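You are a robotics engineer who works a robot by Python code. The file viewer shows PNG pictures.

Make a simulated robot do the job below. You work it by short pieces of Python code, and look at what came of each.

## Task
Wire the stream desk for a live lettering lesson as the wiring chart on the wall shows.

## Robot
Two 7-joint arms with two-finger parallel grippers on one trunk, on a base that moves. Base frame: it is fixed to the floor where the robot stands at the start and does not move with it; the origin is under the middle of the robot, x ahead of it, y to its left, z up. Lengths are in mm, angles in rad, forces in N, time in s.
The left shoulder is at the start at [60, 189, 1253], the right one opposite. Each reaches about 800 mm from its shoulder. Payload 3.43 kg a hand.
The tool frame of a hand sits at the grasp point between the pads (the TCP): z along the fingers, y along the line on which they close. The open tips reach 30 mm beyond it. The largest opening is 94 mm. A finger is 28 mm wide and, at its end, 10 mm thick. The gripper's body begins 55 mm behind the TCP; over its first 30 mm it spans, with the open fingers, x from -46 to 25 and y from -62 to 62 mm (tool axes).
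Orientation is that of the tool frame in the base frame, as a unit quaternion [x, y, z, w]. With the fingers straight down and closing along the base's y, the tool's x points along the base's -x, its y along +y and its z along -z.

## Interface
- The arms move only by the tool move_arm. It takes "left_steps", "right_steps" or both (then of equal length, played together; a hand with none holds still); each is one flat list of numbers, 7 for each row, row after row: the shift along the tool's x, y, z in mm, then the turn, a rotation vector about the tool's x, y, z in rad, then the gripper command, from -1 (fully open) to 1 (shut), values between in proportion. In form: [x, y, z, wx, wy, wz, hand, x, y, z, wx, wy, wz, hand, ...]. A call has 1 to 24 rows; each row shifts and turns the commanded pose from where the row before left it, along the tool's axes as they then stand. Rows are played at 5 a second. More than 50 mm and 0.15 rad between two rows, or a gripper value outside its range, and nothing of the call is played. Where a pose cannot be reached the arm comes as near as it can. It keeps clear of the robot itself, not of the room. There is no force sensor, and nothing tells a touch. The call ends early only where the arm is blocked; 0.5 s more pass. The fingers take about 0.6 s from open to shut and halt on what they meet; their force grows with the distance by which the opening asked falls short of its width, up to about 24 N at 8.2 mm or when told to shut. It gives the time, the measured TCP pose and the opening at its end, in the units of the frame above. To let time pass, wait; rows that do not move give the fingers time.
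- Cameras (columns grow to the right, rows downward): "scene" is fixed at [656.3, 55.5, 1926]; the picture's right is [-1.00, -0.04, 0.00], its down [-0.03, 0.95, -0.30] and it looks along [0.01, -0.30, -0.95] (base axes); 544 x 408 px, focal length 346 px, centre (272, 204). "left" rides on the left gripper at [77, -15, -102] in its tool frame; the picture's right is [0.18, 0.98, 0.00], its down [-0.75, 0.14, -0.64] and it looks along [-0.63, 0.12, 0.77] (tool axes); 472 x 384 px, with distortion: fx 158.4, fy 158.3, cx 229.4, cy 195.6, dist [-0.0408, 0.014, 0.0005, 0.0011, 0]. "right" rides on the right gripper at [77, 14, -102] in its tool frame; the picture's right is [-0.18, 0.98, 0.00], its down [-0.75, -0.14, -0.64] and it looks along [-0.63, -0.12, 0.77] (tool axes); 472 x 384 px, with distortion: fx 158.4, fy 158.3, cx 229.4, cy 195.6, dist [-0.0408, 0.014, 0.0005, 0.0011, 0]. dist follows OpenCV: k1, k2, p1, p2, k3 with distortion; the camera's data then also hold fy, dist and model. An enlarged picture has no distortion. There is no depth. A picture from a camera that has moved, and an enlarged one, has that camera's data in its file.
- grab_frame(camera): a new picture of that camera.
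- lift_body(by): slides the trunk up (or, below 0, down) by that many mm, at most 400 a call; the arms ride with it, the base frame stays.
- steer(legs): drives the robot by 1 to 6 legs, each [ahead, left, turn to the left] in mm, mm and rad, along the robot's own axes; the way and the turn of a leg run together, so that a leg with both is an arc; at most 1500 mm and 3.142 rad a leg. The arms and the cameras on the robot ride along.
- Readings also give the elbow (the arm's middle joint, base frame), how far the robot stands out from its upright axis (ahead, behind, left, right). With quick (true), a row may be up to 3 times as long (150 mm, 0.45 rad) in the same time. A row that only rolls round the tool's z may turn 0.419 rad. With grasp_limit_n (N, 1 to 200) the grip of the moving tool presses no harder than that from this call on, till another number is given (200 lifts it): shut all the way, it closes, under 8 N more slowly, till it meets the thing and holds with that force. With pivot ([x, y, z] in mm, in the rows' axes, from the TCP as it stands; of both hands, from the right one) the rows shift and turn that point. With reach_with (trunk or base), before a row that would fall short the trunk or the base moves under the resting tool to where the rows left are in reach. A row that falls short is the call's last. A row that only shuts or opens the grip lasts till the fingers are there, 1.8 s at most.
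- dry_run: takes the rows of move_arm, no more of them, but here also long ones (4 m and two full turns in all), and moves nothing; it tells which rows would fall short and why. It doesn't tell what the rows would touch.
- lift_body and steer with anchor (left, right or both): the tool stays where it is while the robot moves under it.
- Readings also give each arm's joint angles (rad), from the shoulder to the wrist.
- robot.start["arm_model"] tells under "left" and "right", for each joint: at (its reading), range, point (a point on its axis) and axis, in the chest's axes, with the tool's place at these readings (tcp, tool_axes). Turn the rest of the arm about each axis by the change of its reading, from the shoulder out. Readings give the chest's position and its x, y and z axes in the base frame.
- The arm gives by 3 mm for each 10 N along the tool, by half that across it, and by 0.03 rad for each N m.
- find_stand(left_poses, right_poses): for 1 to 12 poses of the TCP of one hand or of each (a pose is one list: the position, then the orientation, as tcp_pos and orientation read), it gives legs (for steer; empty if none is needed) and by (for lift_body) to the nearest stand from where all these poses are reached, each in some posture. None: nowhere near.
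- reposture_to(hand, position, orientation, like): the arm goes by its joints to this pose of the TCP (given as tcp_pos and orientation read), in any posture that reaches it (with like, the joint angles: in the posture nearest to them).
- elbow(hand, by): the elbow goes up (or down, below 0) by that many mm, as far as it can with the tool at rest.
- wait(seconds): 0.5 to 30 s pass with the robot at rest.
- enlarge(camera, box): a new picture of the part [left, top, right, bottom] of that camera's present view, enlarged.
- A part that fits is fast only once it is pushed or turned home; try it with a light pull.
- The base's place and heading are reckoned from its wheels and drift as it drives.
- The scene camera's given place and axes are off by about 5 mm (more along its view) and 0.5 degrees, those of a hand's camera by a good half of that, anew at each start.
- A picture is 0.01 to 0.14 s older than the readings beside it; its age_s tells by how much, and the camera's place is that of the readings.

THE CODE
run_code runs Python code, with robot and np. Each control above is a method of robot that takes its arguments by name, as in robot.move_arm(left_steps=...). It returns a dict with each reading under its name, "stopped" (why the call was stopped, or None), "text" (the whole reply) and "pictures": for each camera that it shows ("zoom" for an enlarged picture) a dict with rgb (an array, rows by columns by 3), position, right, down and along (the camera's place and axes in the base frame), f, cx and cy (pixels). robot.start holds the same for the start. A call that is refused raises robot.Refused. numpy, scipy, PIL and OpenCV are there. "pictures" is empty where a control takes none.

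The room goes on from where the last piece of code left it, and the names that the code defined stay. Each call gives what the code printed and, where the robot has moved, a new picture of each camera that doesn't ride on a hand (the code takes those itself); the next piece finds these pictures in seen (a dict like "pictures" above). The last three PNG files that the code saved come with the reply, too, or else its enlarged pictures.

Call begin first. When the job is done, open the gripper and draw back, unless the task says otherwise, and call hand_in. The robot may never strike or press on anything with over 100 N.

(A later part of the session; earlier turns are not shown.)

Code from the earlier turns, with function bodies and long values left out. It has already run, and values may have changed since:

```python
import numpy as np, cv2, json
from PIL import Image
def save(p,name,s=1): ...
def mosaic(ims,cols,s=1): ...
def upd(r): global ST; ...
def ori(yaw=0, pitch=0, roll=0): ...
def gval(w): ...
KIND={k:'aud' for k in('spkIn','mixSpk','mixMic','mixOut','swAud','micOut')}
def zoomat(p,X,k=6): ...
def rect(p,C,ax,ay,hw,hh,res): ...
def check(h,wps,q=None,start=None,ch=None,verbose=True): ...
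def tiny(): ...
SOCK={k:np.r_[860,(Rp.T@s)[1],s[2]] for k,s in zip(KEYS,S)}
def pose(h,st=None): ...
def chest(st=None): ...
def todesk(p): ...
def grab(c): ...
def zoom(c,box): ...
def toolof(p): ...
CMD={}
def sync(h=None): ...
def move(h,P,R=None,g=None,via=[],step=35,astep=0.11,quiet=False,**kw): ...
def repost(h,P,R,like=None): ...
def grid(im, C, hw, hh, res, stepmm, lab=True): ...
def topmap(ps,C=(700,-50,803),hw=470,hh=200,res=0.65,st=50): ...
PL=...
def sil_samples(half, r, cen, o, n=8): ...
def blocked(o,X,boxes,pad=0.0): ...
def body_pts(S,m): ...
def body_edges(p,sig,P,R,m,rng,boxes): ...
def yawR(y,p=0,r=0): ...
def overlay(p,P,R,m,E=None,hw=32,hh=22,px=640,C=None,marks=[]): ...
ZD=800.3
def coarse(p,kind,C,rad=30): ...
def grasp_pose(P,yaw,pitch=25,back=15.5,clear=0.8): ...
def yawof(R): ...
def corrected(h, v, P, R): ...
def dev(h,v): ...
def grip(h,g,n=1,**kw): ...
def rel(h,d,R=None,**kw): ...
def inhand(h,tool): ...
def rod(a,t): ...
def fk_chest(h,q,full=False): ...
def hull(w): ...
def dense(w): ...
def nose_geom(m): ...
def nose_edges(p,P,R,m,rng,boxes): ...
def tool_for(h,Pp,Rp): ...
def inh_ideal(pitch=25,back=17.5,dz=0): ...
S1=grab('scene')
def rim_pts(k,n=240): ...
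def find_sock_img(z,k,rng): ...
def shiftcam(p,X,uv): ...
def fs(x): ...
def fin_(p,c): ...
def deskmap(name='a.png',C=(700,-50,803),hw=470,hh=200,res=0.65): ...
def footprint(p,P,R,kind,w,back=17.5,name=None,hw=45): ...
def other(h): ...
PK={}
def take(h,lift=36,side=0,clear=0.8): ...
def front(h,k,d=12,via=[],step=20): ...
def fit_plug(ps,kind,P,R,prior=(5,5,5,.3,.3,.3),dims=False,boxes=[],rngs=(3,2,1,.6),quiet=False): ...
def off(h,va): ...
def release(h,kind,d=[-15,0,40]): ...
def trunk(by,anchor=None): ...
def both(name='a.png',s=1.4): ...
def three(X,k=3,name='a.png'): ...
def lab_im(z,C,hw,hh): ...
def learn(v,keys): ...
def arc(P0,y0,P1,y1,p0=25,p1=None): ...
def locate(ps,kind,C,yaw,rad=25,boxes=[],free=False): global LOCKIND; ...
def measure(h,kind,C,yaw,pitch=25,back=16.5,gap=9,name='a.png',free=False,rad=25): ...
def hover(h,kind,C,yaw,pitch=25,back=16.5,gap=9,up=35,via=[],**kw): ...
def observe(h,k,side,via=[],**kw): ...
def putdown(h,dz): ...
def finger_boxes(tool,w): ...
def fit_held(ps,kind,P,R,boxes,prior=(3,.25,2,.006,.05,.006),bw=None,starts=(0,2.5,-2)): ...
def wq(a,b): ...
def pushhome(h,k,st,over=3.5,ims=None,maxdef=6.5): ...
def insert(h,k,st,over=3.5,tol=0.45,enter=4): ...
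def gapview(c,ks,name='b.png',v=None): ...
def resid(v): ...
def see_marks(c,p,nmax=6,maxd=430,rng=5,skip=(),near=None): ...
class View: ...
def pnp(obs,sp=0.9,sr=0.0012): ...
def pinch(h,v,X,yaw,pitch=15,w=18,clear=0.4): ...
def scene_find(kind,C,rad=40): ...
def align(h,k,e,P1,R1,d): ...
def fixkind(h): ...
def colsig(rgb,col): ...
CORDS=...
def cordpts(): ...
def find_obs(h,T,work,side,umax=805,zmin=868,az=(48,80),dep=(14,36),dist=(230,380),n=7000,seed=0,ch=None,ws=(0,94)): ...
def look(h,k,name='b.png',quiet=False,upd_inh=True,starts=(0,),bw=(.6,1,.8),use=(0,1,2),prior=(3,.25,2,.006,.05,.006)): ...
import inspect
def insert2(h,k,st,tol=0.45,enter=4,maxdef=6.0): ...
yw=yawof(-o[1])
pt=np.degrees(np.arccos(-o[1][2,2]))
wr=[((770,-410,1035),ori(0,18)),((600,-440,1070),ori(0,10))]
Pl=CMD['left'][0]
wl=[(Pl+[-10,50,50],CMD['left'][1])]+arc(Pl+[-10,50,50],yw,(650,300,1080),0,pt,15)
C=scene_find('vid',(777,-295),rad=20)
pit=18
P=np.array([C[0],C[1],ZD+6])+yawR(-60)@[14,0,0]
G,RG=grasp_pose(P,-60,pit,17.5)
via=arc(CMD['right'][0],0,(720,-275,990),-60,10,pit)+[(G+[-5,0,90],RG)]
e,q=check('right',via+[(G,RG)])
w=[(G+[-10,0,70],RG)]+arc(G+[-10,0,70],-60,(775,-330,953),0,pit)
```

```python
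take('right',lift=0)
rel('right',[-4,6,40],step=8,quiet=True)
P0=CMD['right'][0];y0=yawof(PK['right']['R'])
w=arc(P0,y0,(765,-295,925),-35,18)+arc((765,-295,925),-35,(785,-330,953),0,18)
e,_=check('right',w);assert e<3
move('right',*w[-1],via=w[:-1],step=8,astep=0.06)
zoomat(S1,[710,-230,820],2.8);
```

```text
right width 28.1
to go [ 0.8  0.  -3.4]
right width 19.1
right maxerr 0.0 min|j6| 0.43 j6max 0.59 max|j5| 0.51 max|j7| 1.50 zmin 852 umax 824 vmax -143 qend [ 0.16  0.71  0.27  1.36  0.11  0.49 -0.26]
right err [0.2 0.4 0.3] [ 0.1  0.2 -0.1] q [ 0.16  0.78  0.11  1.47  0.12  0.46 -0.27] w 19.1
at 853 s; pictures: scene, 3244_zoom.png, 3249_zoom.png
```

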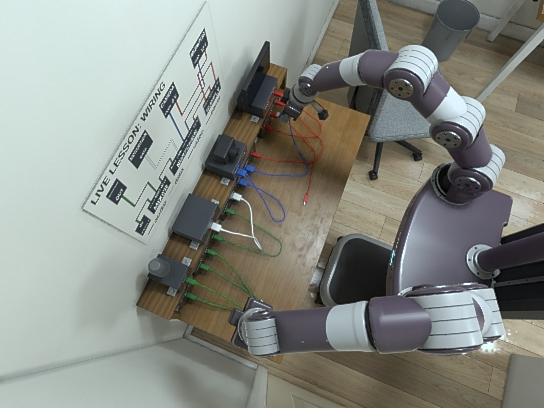

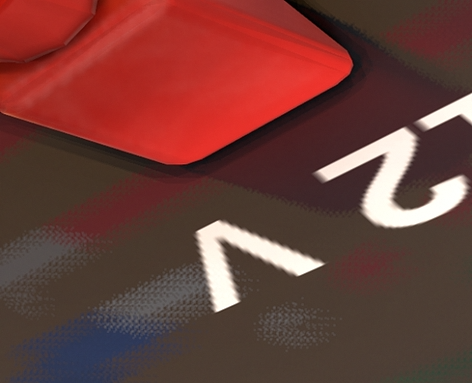

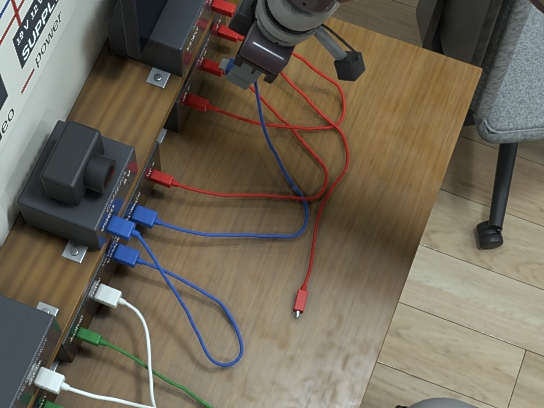

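```python
k='monV'
trunk(-30,anchor='right')
front('right',k,d=12,step=10)
CORDS.append(np.array([[815,-339,926],[770,-325,900],[725,-300,860],[690,-275,830]]))
Tt2=tool_for('right',SOCK[k]-[20,0,0],np.eye(3))
o=find_obs('left',SOCK[k]-[10,0,0],Tt2,+1,zmin=900,az=(50,75),dep=(10,36))
yw=yawof(-o[1]);pt=np.degrees(np.arccos(-o[1][2,2]))
wl=[((660,260,1080),ori(0,20))]+arc((660,260,1080),0,(700,-60,1060),yw*.8,20,pt)+[(o[0]+[0,15,25],o[1]),o[:2]]
check('left',wl)
```

```text
chest [ 199.  -61. 1107.] L [ 651.  300. 1080.] R [ 785. -331.  953.]
right maxerr 0.0 min|j6| 0.63 j6max 0.63 max|j5| 0.10 max|j7| 0.25 zmin 925 umax 839 vmax -277 qend [ 0.17  0.79  0.17  1.25  0.1   0.63 -0.25]
right err [-0.3 -0.   1. ] [-0.1 -0.1 -0.1] q [ 0.16  0.86  0.03  1.34  0.09  0.61 -0.25] w 19.1
obs [ 703. -166.  976.] yaw/pitch [-90.  42.] w 0 az/dep/L [ 61.  12. 349.] q [-0.33  0.58  0.51  1.2   0.99  0.85 -1.92]
left maxerr 0.0 min|j6| 0.53 j6max 0.87 max|j5| 1.03 max|j7| 1.97 zmin 954 umax 766 vmax 342 qend [-0.33  0.69  0.27  1.38  1.02  0.82 -1.97]
at 855 s; pictures: scene
```

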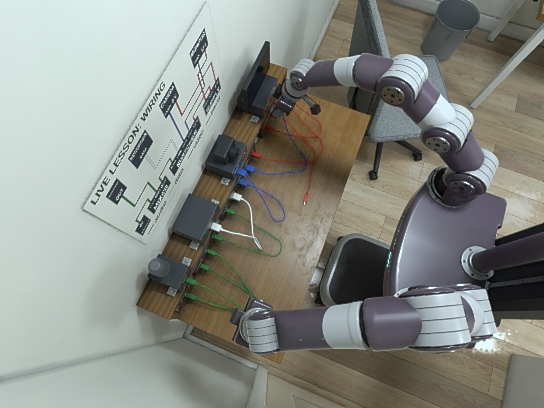

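```python
move('left',o[0],o[1],g=gval(o[2]),via=wl[:-1])
st=look('right',k,starts=(0,2,-2))
```

```text
left err [ 3.   2.3 -2. ] [-0.1 -0.2 -0.1] q [-0.33  0.5   0.67  1.09  0.96  0.87 -1.87] w 0.2
right pnp ['sup19*', 'sup12*', 'sup8*', 'cam8', 'sw12*'] [-1.2 -0.  -0.2  0.1 -0.1 -0.5] res 0.08
left pnp ['monV', 'sup19*', 'sup12*', 'sw12*', 'cam8'] [ 0.2 -0.7 -0.6  0.5 -0.1 -0.8] res 0.10
held: shift [-0.04  0.02 -0.63] turn [ 0.1  1.  -0. ] n [16, 11, 7] [1, 3, 6] tip-sock [-12.3   -0.13  -1.44] ypr [0.1 1.  0.1] gap 22.1
at 859 s; pictures: scene, b.png
```

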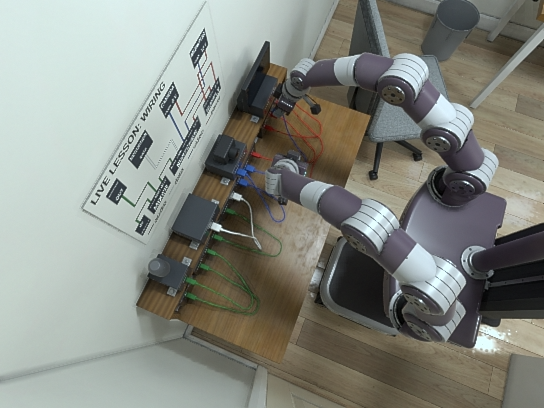

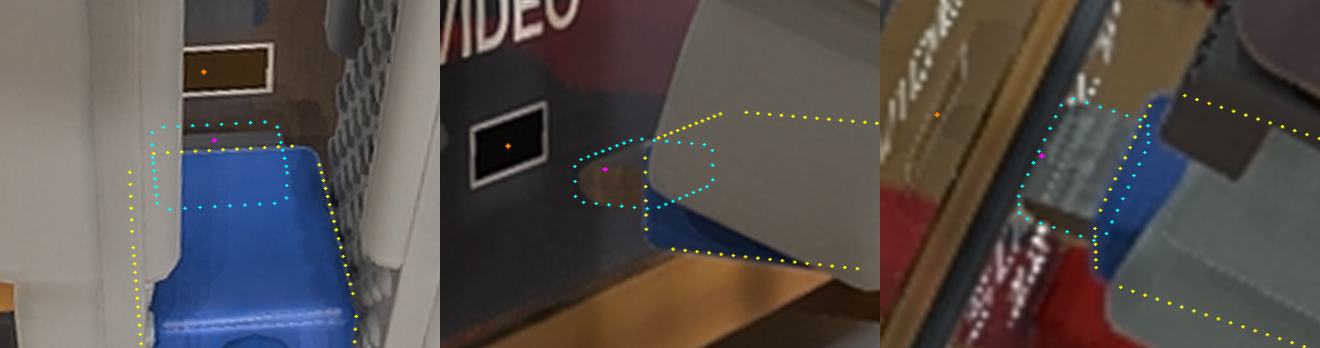

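```python
insert2('right',k,st)
```

```text
held: shift [0.03 0.02 0.15] turn [ 0.  -0.1 -0. ] n [15, 12, 7] [1, 3, 6] tip-sock [-2.1   0.28  0.03] ypr [ 0. -0.  0.] gap 11.9
held: shift [-0.26  0.04  0.05] turn [0.  0.4 0. ] n [14, 13, 7] [0, 1, 3] tip-sock [2.17 0.16 0.2 ] ypr [0.2 0.9 0. ] gap 7.6
defl [-1.3 -0.   0.6]
held: shift [0.11 0.13 0.14] turn [ 0.  -0.   0.1] n [14, 13, 7] [0, 2, 3] tip-sock [3.59 0.2  0.19] ypr [0.3 0.8 0.1] gap 6.2
defl [-2.2 -0.2  0.6]
held: shift [ 0.11  0.08 -0.03] turn [0.1 0.3 0. ] n [14, 13, 7] [0, 0, 1] tip-sock [4.5  0.24 0.05] ypr [0.1 1.1 0.1] gap 5.3
defl [-3.6  0.   0.7]
held: shift [ 0.03  0.08 -0.07] turn [-0.  -0.3  0.1] n [14, 13, 7] [0, 1, 1] tip-sock [5.16 0.41 0.3 ] ypr [ 0.2  1.  -0. ] gap 4.6
defl [-5.1  0.2  1.1]
held: shift [-0.    0.    0.03] turn [ 0.  -0.2 -0. ] n [15, 13, 2] [0, 0, 0] tip-sock [9.25 0.37 0.34] ypr [0.1 0.7 0.1] gap 0.6
defl [-3.2  0.2  1.1]
held: shift [ 0.    0.02 -0.05] turn [ 0.  -0.2 -0. ] n [16, 13, 3] [0, 0, 0] tip-sock [9.36 0.42 0.31] ypr [0.1 0.7 0.1] gap 0.4
defl -4.3
held: shift [-0.01 -0.01 -0.09] turn [ 0.  -0.3 -0. ] n [16, 12, 1] [0, 0, 0] tip-sock [9.3  0.3  0.31] ypr [ 0.1 -0.  -0. ] gap 0.5
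pull defl 1.2
monV HOME
at 867 s; pictures: scene, b.png
```

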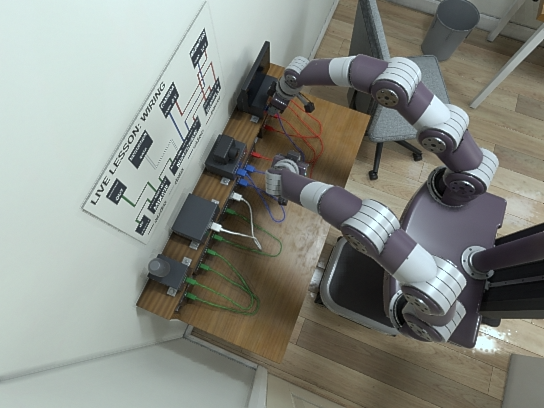

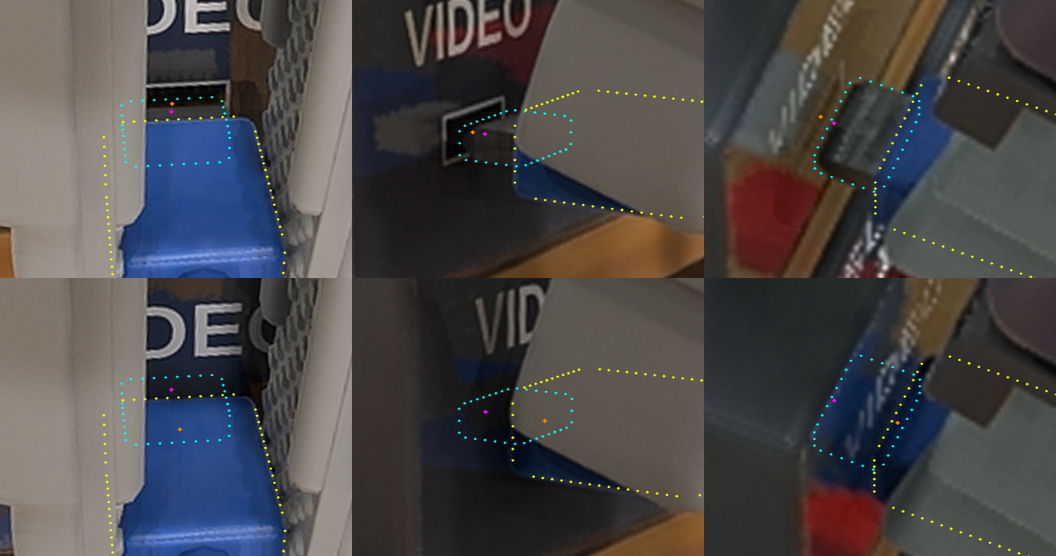

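```python
release('right','vid')
gapview('left',['monV','mon19','sw12'])
wr=[((770,-345,1035),ori(0,18)),((600,-440,1070),ori(0,10))]
check('right',wr);move('right',*wr[-1],via=wr[:-1])
Pl=CMD['left'][0]
wl=[(Pl+[-10,50,50],CMD['left'][1])]+arc(Pl+[-10,50,50],yw,(650,300,1080),0,pt,15)
e,_=check('left',wl);assert e<10;move('left',*wl[-1],via=wl[:-1])
deskmap(C=(720,-220,803),hw=270,hh=150,res=0.45)
```

```text
right width 31.9
right maxerr 0.0 min|j6| 0.71 j6max 0.81 max|j5| 0.13 max|j7| 0.63 zmin 975 umax 831 vmax -278 qend [ 0.54  0.21  0.14  1.83  0.13  0.81 -0.63]
right err [-1.   1.2 -1. ] [-0.2  0.2 -0.3] q [ 0.53  0.24  0.07  1.87  0.13  0.81 -0.63] w 31.9
left maxerr 0.0 min|j6| 0.59 j6max 0.94 max|j5| 0.95 max|j7| 1.93 zmin 968 umax 762 vmax 362 qend [ 0.49  0.27  0.11  1.76  0.17  0.77 -0.58]
left err [1.3 1.4 0.1] [-0.3  0.2  0.1] q [ 0.48  0.07  0.48  1.54  0.16  0.82 -0.56] w 0.2
at 875 s; pictures: scene, b.png, a.png
```

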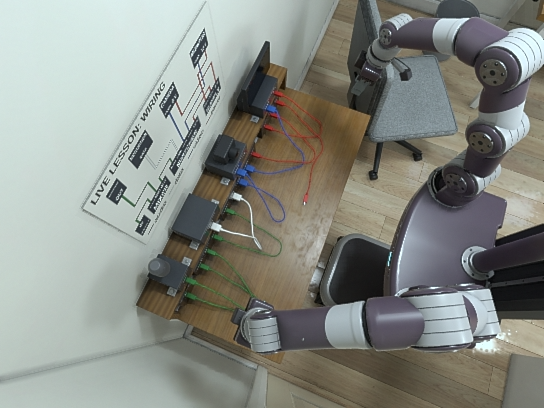

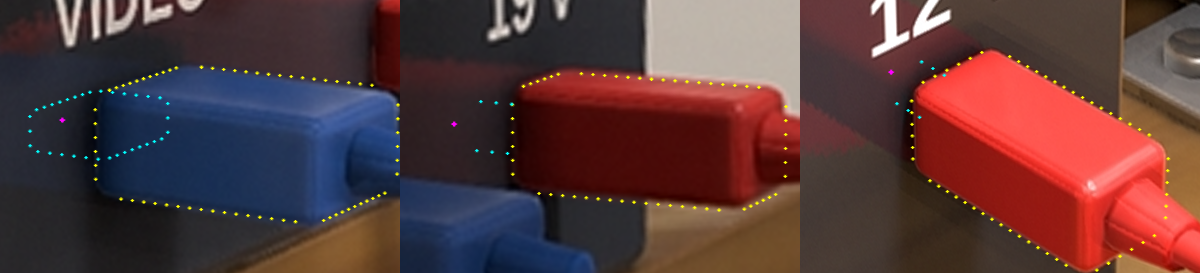

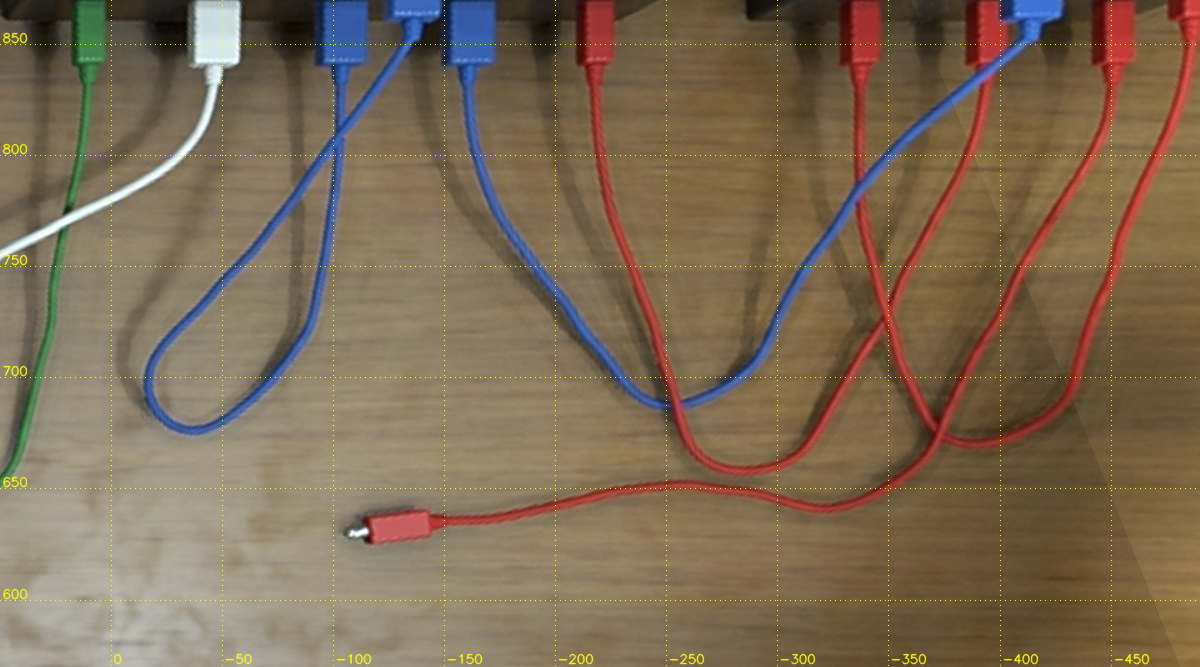

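```python
C=scene_find('pow',(633,-128),rad=20);pit=20
P=np.array([C[0],C[1],ZD+6])+yawR(97)@[14,0,0];G,RG=grasp_pose(P,97,pit,17.5)
via=arc(CMD['right'][0],0,(615,-170,980),97,10,pit)+[(G+[0,0,90],RG)]
e,q=check('right',via+[(G,RG)])
w=[(G+[0,-5,80],RG)]+arc(G+[0,-5,80],97,(690,-140,965),55,pit)+arc((690,-140,965),55,(780,-147,958),0,pit)
check('right',w,q=q,start=(G,RG))
```

```text
scene [ 633.  -129.6  806.2]
right maxerr 0.0 min|j6| 0.51 j6max 0.80 max|j5| 0.78 max|j7| 2.31 zmin 805 umax 701 vmax -117 qend [-0.11  0.7   0.42  1.65  0.78  0.51 -2.31]
right maxerr 0.0 min|j6| 0.41 j6max 0.64 max|j5| 0.74 max|j7| 2.27 zmin 821 umax 804 vmax -84 qend [-0.24  0.65  0.25  1.4  -0.16  0.51  0.35]
at 875 s; pictures: 3427_zoom.png
```

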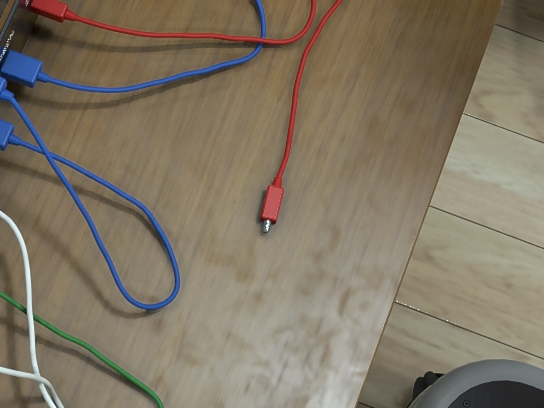

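```python
hover('right','pow',C,97,pitch=pit,back=17.5,gap=10,via=via,rad=20)
```

```text
right maxerr 0.0 min|j6| 0.51 j6max 0.80 max|j5| 0.78 max|j7| 2.31 zmin 805 umax 701 vmax -117 qend [-0.11  0.7   0.42  1.65  0.78  0.51 -2.31]
right err [ 1.3  0.4 -1.4] [-0.1 -0.1 -0.1] q [-0.11  0.62  0.4   1.7   0.71  0.55 -2.23] w 37.0
pow2 at [ 631.  -115.3  806.7] ypr [97.4  0.1  0.3] score 42
at 881 s; pictures: scene, a.png
```

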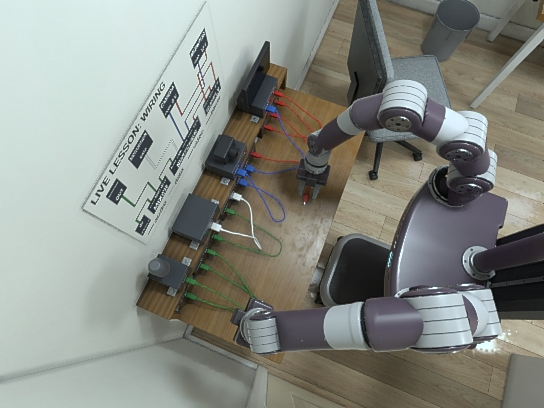

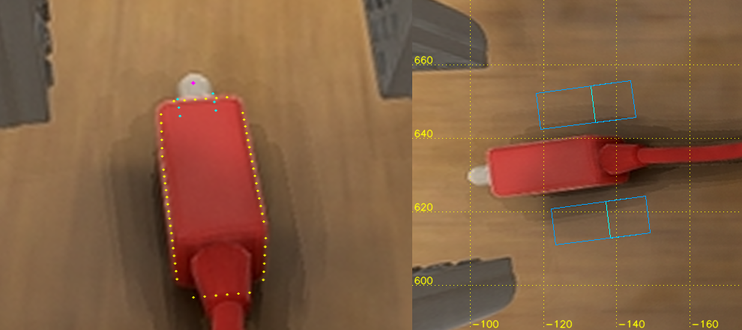

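```python
take('right',lift=0);fixkind('right')
rel('right',[0,-12,75],step=10,quiet=True)
P0=CMD['right'][0];y0=yawof(PK['right']['R'])
w=arc(P0,y0,(685,-155,970),58,20)+arc((685,-155,970),58,(770,-150,962),0,20)
e,_=check('right',w);assert e<3
move('right',*w[-1],via=w[:-1],step=9,astep=0.06)
zoomat(S1,[730,-270,840],2.8);
```

```text
right width 22.1
to go [-1.7 -1.5 -1.1]
right width 12.2
pow
right maxerr 0.0 min|j6| 0.41 j6max 0.64 max|j5| 0.63 max|j7| 2.11 zmin 885 umax 794 vmax -88 qend [-0.23  0.62  0.24  1.46 -0.16  0.49  0.34]
right err [-2.6 -0.3 -1.9] [-0.1  0.3 -0.3] q [-0.24  0.67  0.11  1.55 -0.16  0.47  0.35] w 12.2
at 893 s; pictures: scene, 3438_zoom.png, 3444_zoom.png
```

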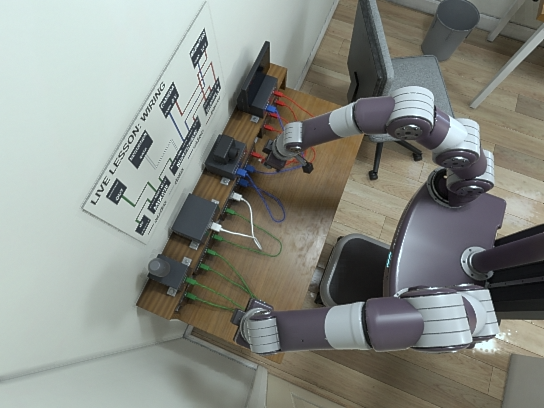

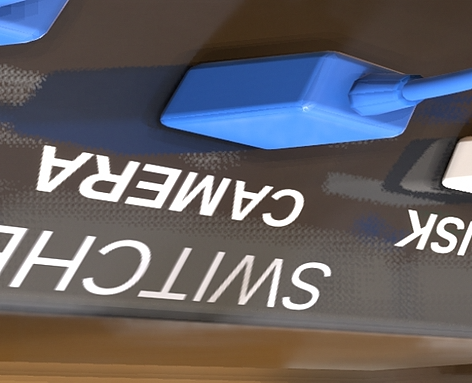

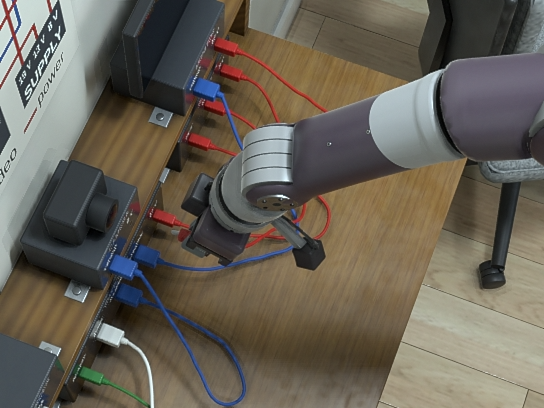

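```python
k='cam8'
Tt2=tool_for('right',SOCK[k]-[20,0,0],np.eye(3))
o=find_obs('left',SOCK[k]-[10,0,0],Tt2,+1,zmin=930,az=(50,75),dep=(16,38))
yw=yawof(-o[1]);pt=np.degrees(np.arccos(-o[1][2,2]))
wl=arc(CMD['left'][0],0,o[0]+[0,60,40],yw,15,pt)+[o[:2]]
e,_=check('left',wl)
p=grab('right');save(p['rgb'],'a.png',1.5)
```

```text
obs [ 754.   -7. 1021.] yaw/pitch [-68.  48.] w 0 az/dep/L [ 57.  19. 314.] q [ 0.02  0.43  0.5   1.38  1.14  0.86 -2.  ]
left maxerr 12.6 min|j6| 0.64 j6max 0.95 max|j5| 1.18 max|j7| 2.05 zmin 1001 umax 816 vmax 353 qend [ 0.02  0.55  0.26  1.54  1.18  0.84 -2.05]
at 893 s; pictures: a.png
```

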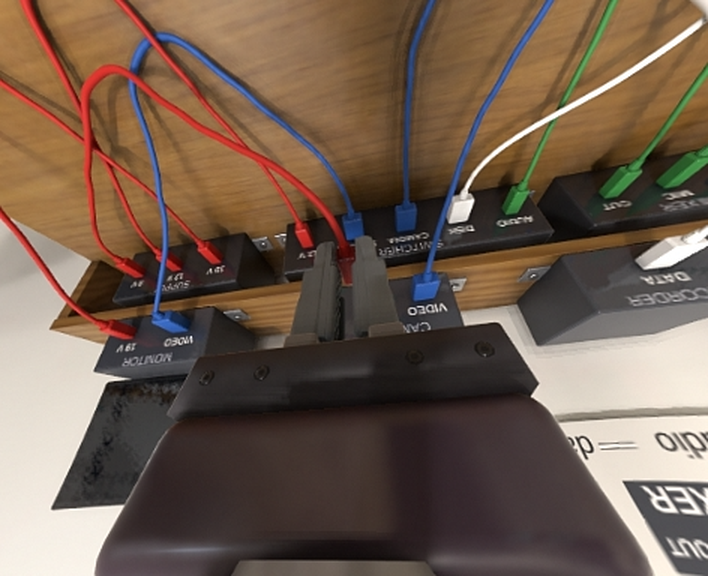

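```python
front('right',k,d=12,step=8)
p=grab('right');save(p['rgb'],'a.png',1.5)
wl=arc(CMD['left'][0],0,(690,200,1050),-35,15,25)+arc((690,200,1050),-35,o[0]+[0,40,10],yw,25,pt)+[o[:2]]
e,_=check('left',wl)
```

```text
right maxerr 0.0 min|j6| 0.53 j6max 0.59 max|j5| 0.14 max|j7| 0.32 zmin 925 umax 835 vmax -83 qend [-0.22  0.75  0.22  1.24 -0.13  0.59  0.3 ]
right err [-1.6 -1.3  0.2] [-0.2 -0.2 -0.3] q [-0.23  0.83  0.06  1.34 -0.13  0.57  0.3 ] w 12.2
left maxerr 0.0 min|j6| 0.68 j6max 0.91 max|j5| 1.18 max|j7| 2.06 zmin 1001 umax 816 vmax 355 qend [ 0.02  0.55  0.25  1.55  1.18  0.84 -2.06]
at 894 s; pictures: scene, a.png
```

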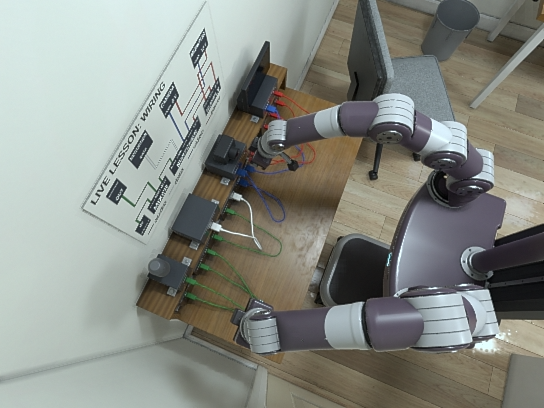

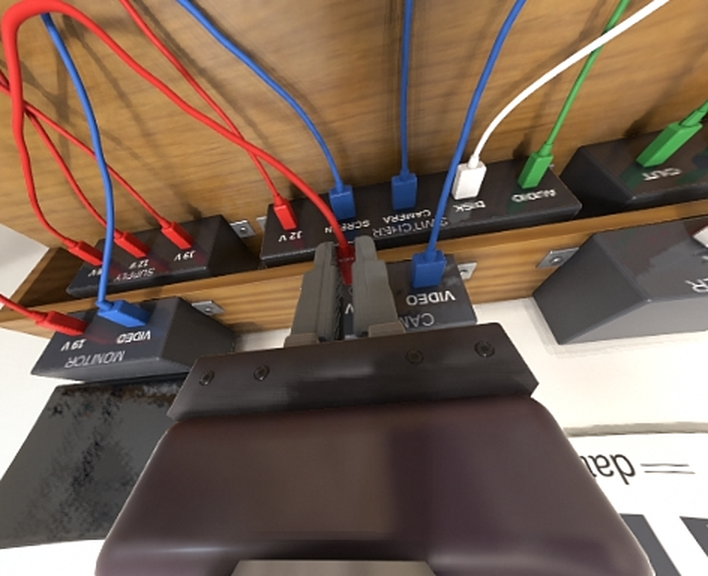

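```python
move('left',o[0],o[1],g=gval(o[2]),via=wl[:-1])
st=look('right',k,starts=(0,2,-2))
z=zoomat(S1,[860,-130,1000],5);save(z['rgb'],'a.png',1.3)
```

```text
left err [4.1 1.2 1.3] [-0.3  0.2  0. ] q [ 0.03  0.31  0.73  1.23  1.11  0.87 -1.96] w 0.2
right pnp ['camV*', 'swCam*', 'sw12*', 'swDisk*', 'monV*'] [ 0.4 -0.6 -0.4 -0.2 -0.9 -0.1] res 0.14
left pnp ['cam8', 'camV*', 'swScr*', 'swCam*', 'sw12*'] [-1.1 -0.5 -0.6  0.6 -0.7 -0.5] res 0.05
held: shift [ 2.8  -0.09 -0.58] turn [-0.  -0.4 -0. ] n [5, 5, 13] [0, 6, 13] tip-sock [-7.73  1.74 -0.3 ] ypr [ 0.2 -0.4  0.1] gap 17.7
at 899 s; pictures: scene, b.png, a.png
```

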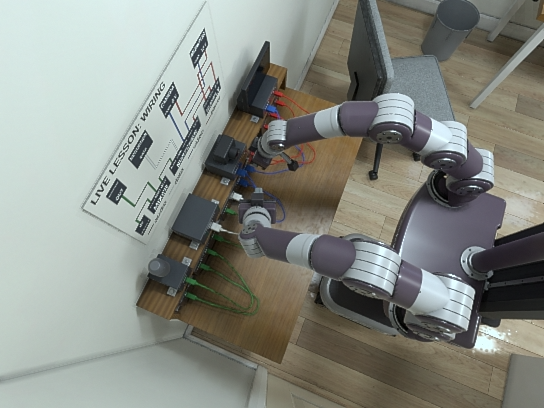

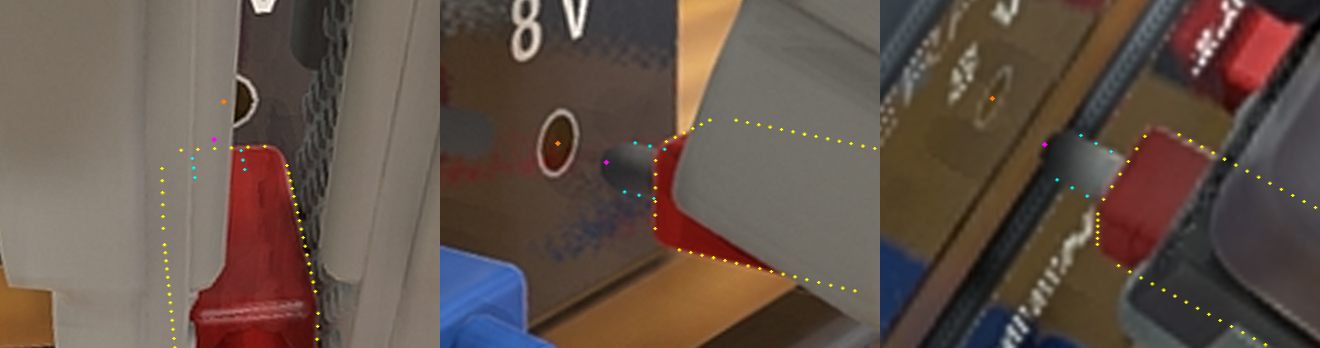

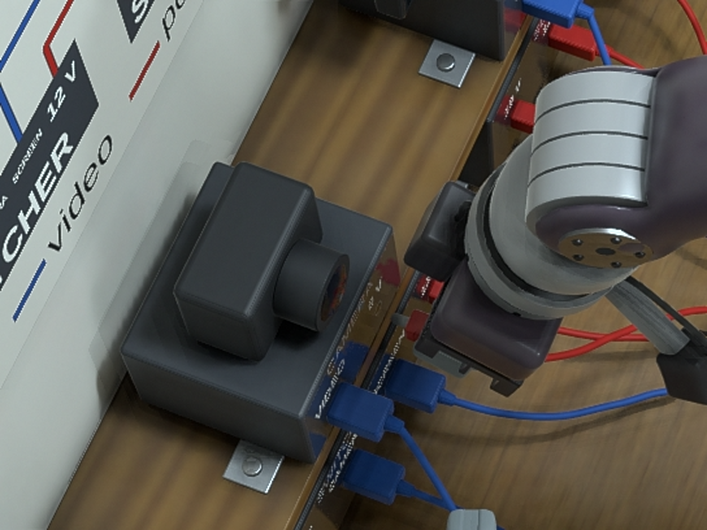

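```python
insert2('right',k,st)
```

```text
held: shift [-0.09 -0.1  -0.13] turn [-0.  -0.4 -0.1] n [4, 5, 13] [0, 7, 15] tip-sock [-3.73 -0.11 -0.35] ypr [ 0.2 -0.8  0.1] gap 13.7
held: shift [-0.03 -0.06 -0.36] turn [-0.   0.6 -0. ] n [4, 7, 11] [0, 2, 10] tip-sock [ 2.85 -0.04  0.13] ypr [0.3 0.1 0.1] gap 7.1
defl [-1.  -0.1  1.1]
held: shift [ 0.1  -0.14  0.14] turn [-0.   1.1 -0.1] n [4, 7, 10] [0, 0, 6] tip-sock [ 4.2  -0.14 -0.31] ypr [0.1 1.2 0.1] gap 5.8
defl [-2.  -0.1  1.2]
held: shift [-0.14 -0.02  0.2 ] turn [-0.   0.1 -0. ] n [5, 6, 9] [0, 0, 3] tip-sock [ 5.23 -0.04 -0.26] ypr [0.4 1.6 0.2] gap 4.8
defl [-2.8 -0.3  1.4]
held: shift [-0.05 -0.08  0.07] turn [-0.  -0.1 -0. ] n [5, 6, 8] [0, 0, 0] tip-sock [ 8.03  0.03 -0.18] ypr [0.3 1.4 0.1] gap 2.0
defl [-2.2 -0.1  1.4]
held: shift [-0.01 -0.05  0.12] turn [ 0.   0.1 -0. ] n [3, 5, 3] [0, 0, 0] tip-sock [ 9.43  0.11 -0.18] ypr [0.2 1.6 0. ] gap 0.6
defl [-3.1  0.1  1.5]
held: shift [-0.   -0.01  0.02] turn [ 0.   0.2 -0. ] n [3, 4, 1] [0, 0, 0] tip-sock [ 9.69  0.13 -0.28] ypr [0.3 1.8 0.1] gap 0.3
defl -4.0
held: shift [ 0.01 -0.    0.17] turn [ 0.  -0.1 -0. ] n [3, 4, 2] [0, 0, 0] tip-sock [9.7  0.17 0.01] ypr [0.1 1.  0.1] gap 0.3
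pull defl 1.3
cam8 HOME
at 906 s; pictures: scene, b.png
```

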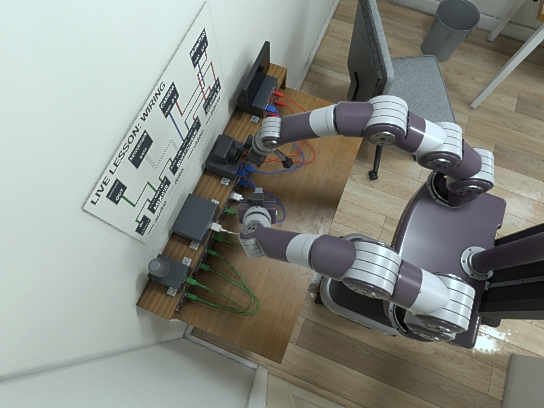

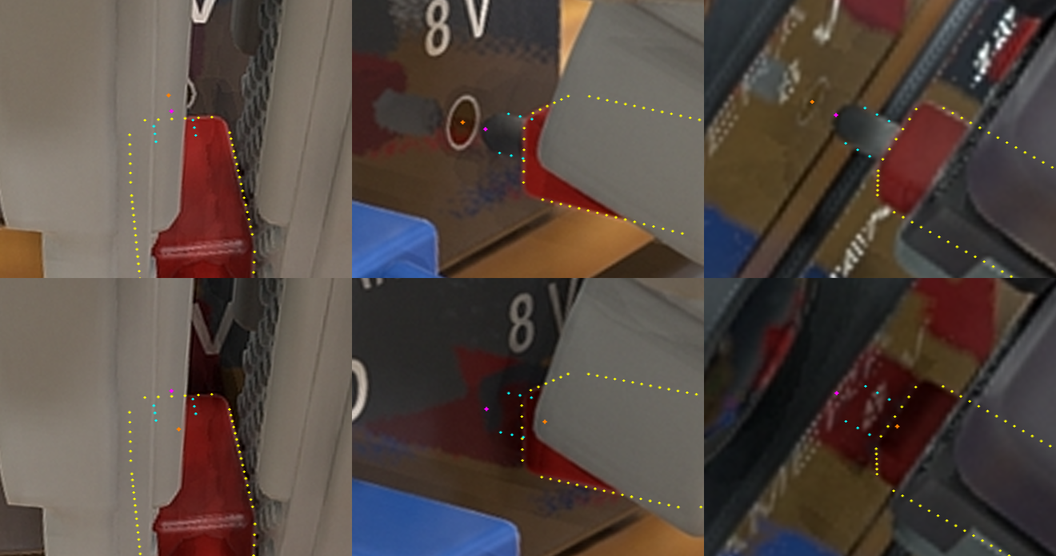

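```python
release('right','pow')
wr=[((770,-150,1040),ori(0,18)),((600,-420,1070),ori(0,10))]
e,_=check('right',wr);assert e<3;move('right',*wr[-1],via=wr[:-1])
v=View('left',quiet=True)
def gaps(v,ks,name,n=3):
    ims=[]
    for kk in ks:
        im=np.ascontiguousarray(overlay(v.at(SOCK[kk]-[8,0,0]),SOCK[kk],np.eye(3),PL[KIND[kk]],C=SOCK[kk]-[10,0,0],hw=26,hh=19,px=420))
        cv2.putText(im,kk,(5,im.shape[0]-8),0,.7,(255,255,255),2);ims.append(im)
    save(mosaic(ims,n),name)
gaps(v,['cam8','camV','swDisk','swCam','swScr','sw12','monV','sup19','sup12'],'b.png')
```

```text
right width 25.0
right maxerr 0.0 min|j6| 0.69 j6max 0.80 max|j5| 0.12 max|j7| 0.58 zmin 978 umax 831 vmax -86 qend [ 0.49  0.19  0.12  1.87  0.12  0.8  -0.58]
right err [-1.7  0.7  0.8] [-0.3 -0.   0.1] q [ 0.49  0.2   0.11  1.88  0.12  0.8  -0.58] w 25.0
at 910 s; pictures: scene, b.png
```

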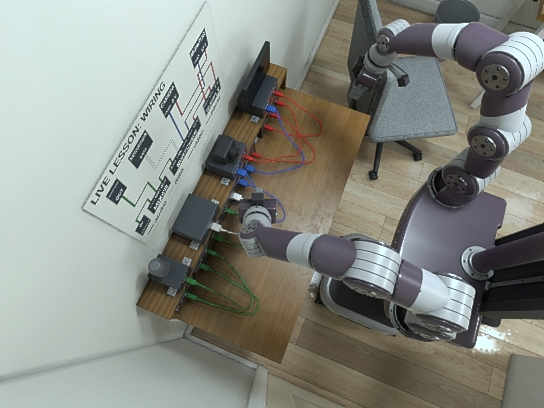

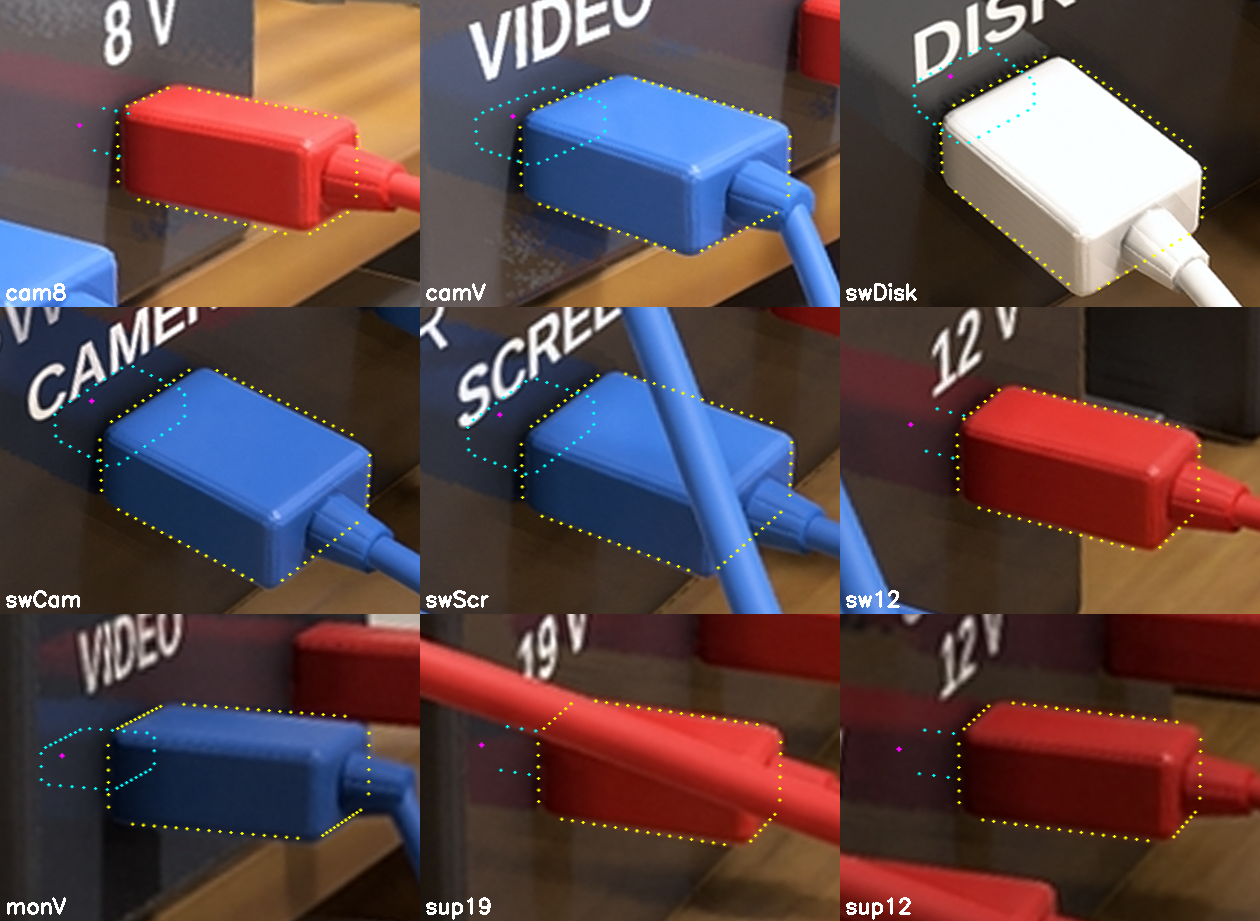

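```python
wl=arc(CMD['left'][0],yw,(690,200,1050),-35,pt,25)+arc((690,200,1050),-35,(600,370,1080),0,25,10)
e,_=check('left',wl);assert e<5;move('left',*wl[-1],via=wl[:-1])
wr=arc(CMD['right'][0],0,(680,-170,1050),35,10,25)+arc((680,-170,1050),35,(745,30,1025),68,25,45)
e,_=check('right',wr);assert e<3;move('right',*wr[-1],via=wr[:-1],g=1)
grip('right',1)
v=View('right',quiet=True)
gaps(v,['recD','micOut','swDisk','swAud','mixOut','mixMic','mixSpk','spkIn'],'b.png')
```

```text
left maxerr 0.0 min|j6| 0.68 j6max 0.91 max|j5| 1.11 max|j7| 1.96 zmin 1000 umax 807 vmax 432 qend [ 0.69  0.29  0.11  1.7   0.14  0.91 -0.75]
left err [ 3.3  1.8 -0.4] [ 0.1 -0.1 -0. ] q [ 0.69  0.11  0.45  1.5   0.13  0.95 -0.74] w 0.2
right maxerr 0.0 min|j6| 0.47 j6max 0.77 max|j5| 1.14 max|j7| 1.75 zmin 1004 umax 806 vmax 71 qend [-0.33  0.6   0.24  1.43  1.14  0.63 -1.75]
right err [ 0.2  0.4 -0.3] [-0.  -0.1 -0.1] q [-0.34  0.55  0.36  1.35  1.13  0.64 -1.73] w 0.0
right width 0.0
at 918 s; pictures: scene, b.png
```

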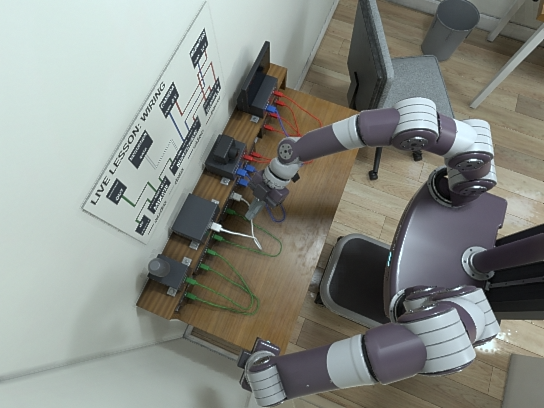

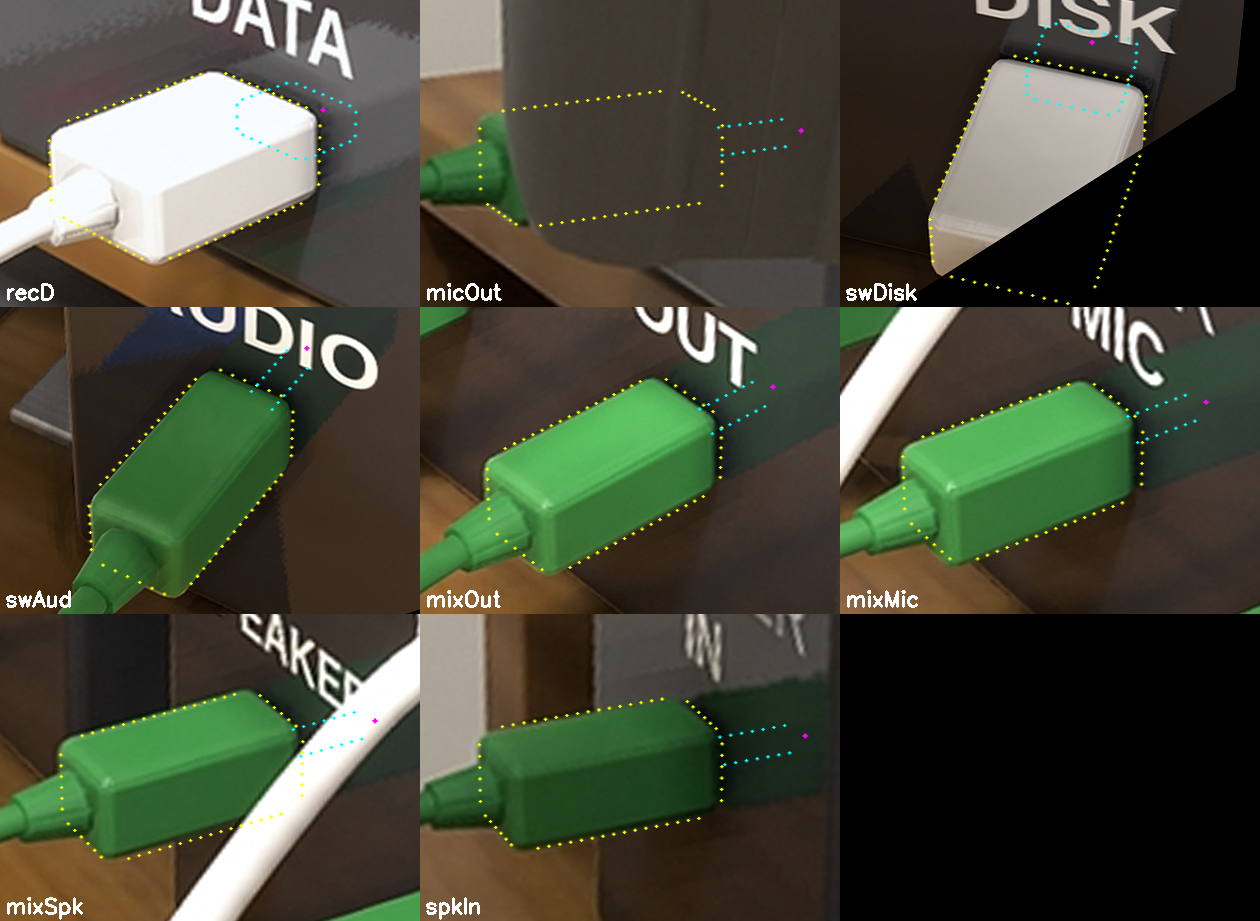

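```python
grip('right',-1)
v=View('right',quiet=True)
gaps(v,['micOut'],'c.png',1);im1=np.array(Image.open('c.png'))
wr=arc(CMD['right'][0],68,(680,-170,1050),35,45,25)+arc((680,-170,1050),35,(700,-330,1060),-45,25,35)
e,_=check('right',wr);assert e<3;move('right',*wr[-1],via=wr[:-1])
v=View('right',quiet=True)
gaps(v,['sup8','mon19','sup19','sup12','monV'],'c.png',5);im2=np.array(Image.open('c.png'))
w_=im1.shape[1]
save(mosaic([im1]+[im2[:,i*w_:(i+1)*w_] for i in range(5)],3),'c.png')
```

```text
right width 93.9
right maxerr 0.0 min|j6| 0.26 j6max 0.61 max|j5| 1.12 max|j7| 1.71 zmin 1006 umax 801 vmax 59 qend [-0.02  0.27  0.2   1.87 -0.92  0.54  1.54]
right err [-0.3 -0.2  0.4] [-0.  -0.1  0. ] q [-0.02  0.13  0.44  1.71 -0.86  0.57  1.47] w 93.9
at 925 s; pictures: scene, c.png
```

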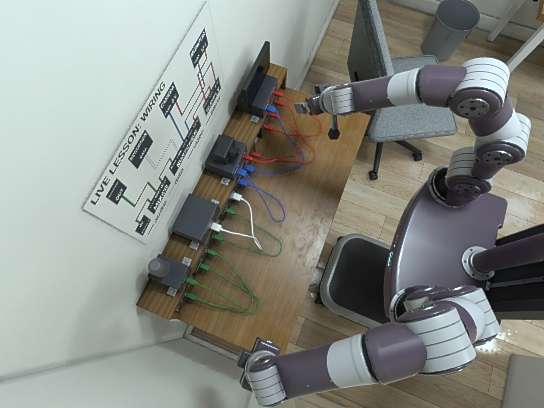

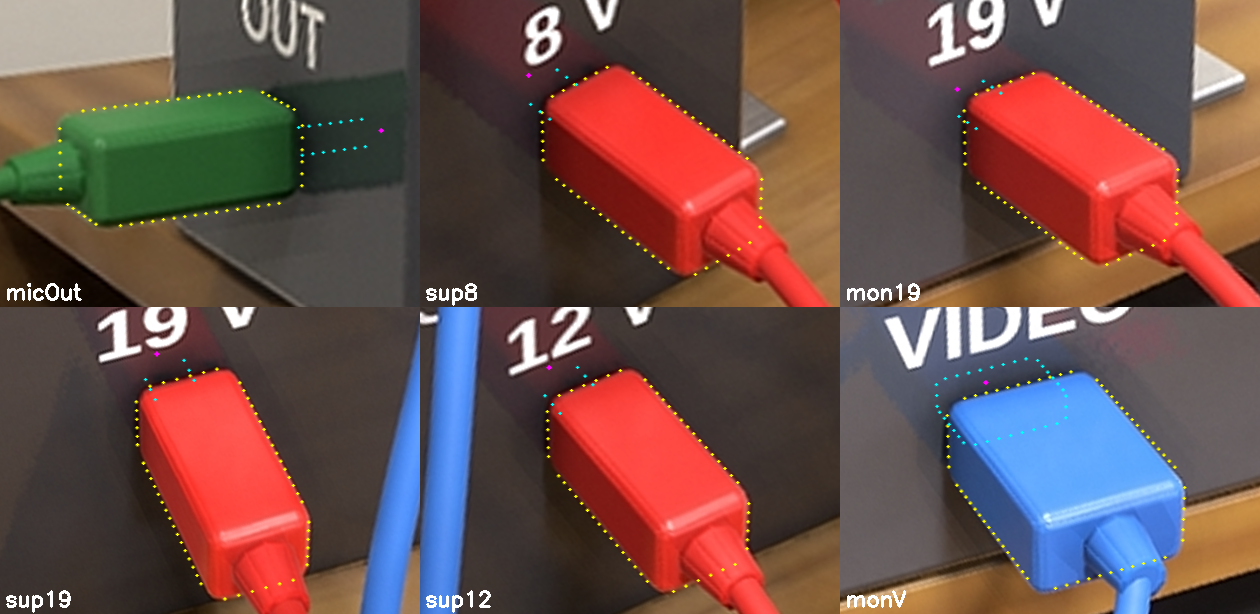

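```python
wr=arc(CMD['right'][0],-45,(570,-420,1070),0,35,5)
e,_=check('right',wr);assert e<3;move('right',*wr[-1],via=wr[:-1],g=-1)
wl=[((560,340,1070),ori(0,3))]
e,_=check('left',wl);assert e<5;move('left',*wl[-1],g=-1);grip('left',-1)
upd(robot.wait(seconds=5))
deskmap(name='a.png',C=(740,-60,830),hw=440,hh=150,res=0.6)
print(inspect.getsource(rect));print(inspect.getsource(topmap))
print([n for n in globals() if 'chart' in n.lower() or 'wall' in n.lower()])
ps=[robot.enlarge(camera='scene',box=b)['pictures']['zoom']['rgb'] for b in ([70,130,230,250],[120,0,280,120],[100,70,260,190])]
save(np.hstack(ps),'b.png')
```

```text
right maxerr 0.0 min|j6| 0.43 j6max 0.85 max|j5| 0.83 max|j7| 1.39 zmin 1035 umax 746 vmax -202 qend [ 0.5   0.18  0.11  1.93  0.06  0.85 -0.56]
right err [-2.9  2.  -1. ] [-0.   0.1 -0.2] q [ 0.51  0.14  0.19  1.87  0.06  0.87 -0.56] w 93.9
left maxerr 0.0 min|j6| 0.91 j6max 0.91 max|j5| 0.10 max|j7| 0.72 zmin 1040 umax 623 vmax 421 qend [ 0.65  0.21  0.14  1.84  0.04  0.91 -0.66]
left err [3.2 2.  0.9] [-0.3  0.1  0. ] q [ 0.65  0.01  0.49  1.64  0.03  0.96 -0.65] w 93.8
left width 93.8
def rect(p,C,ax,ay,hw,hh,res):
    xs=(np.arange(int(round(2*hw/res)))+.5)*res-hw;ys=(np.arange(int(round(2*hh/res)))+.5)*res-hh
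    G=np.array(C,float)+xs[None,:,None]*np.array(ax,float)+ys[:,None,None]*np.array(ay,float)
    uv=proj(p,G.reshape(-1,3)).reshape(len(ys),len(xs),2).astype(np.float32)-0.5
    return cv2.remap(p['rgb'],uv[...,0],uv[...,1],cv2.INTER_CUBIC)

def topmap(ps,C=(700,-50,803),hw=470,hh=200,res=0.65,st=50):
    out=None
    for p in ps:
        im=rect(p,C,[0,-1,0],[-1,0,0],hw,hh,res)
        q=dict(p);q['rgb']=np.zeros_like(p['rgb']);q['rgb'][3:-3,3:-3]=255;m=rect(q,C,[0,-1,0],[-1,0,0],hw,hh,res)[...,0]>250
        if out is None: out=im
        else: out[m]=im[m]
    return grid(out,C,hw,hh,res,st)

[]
at 933 s; pictures: scene, a.png, b.png
```

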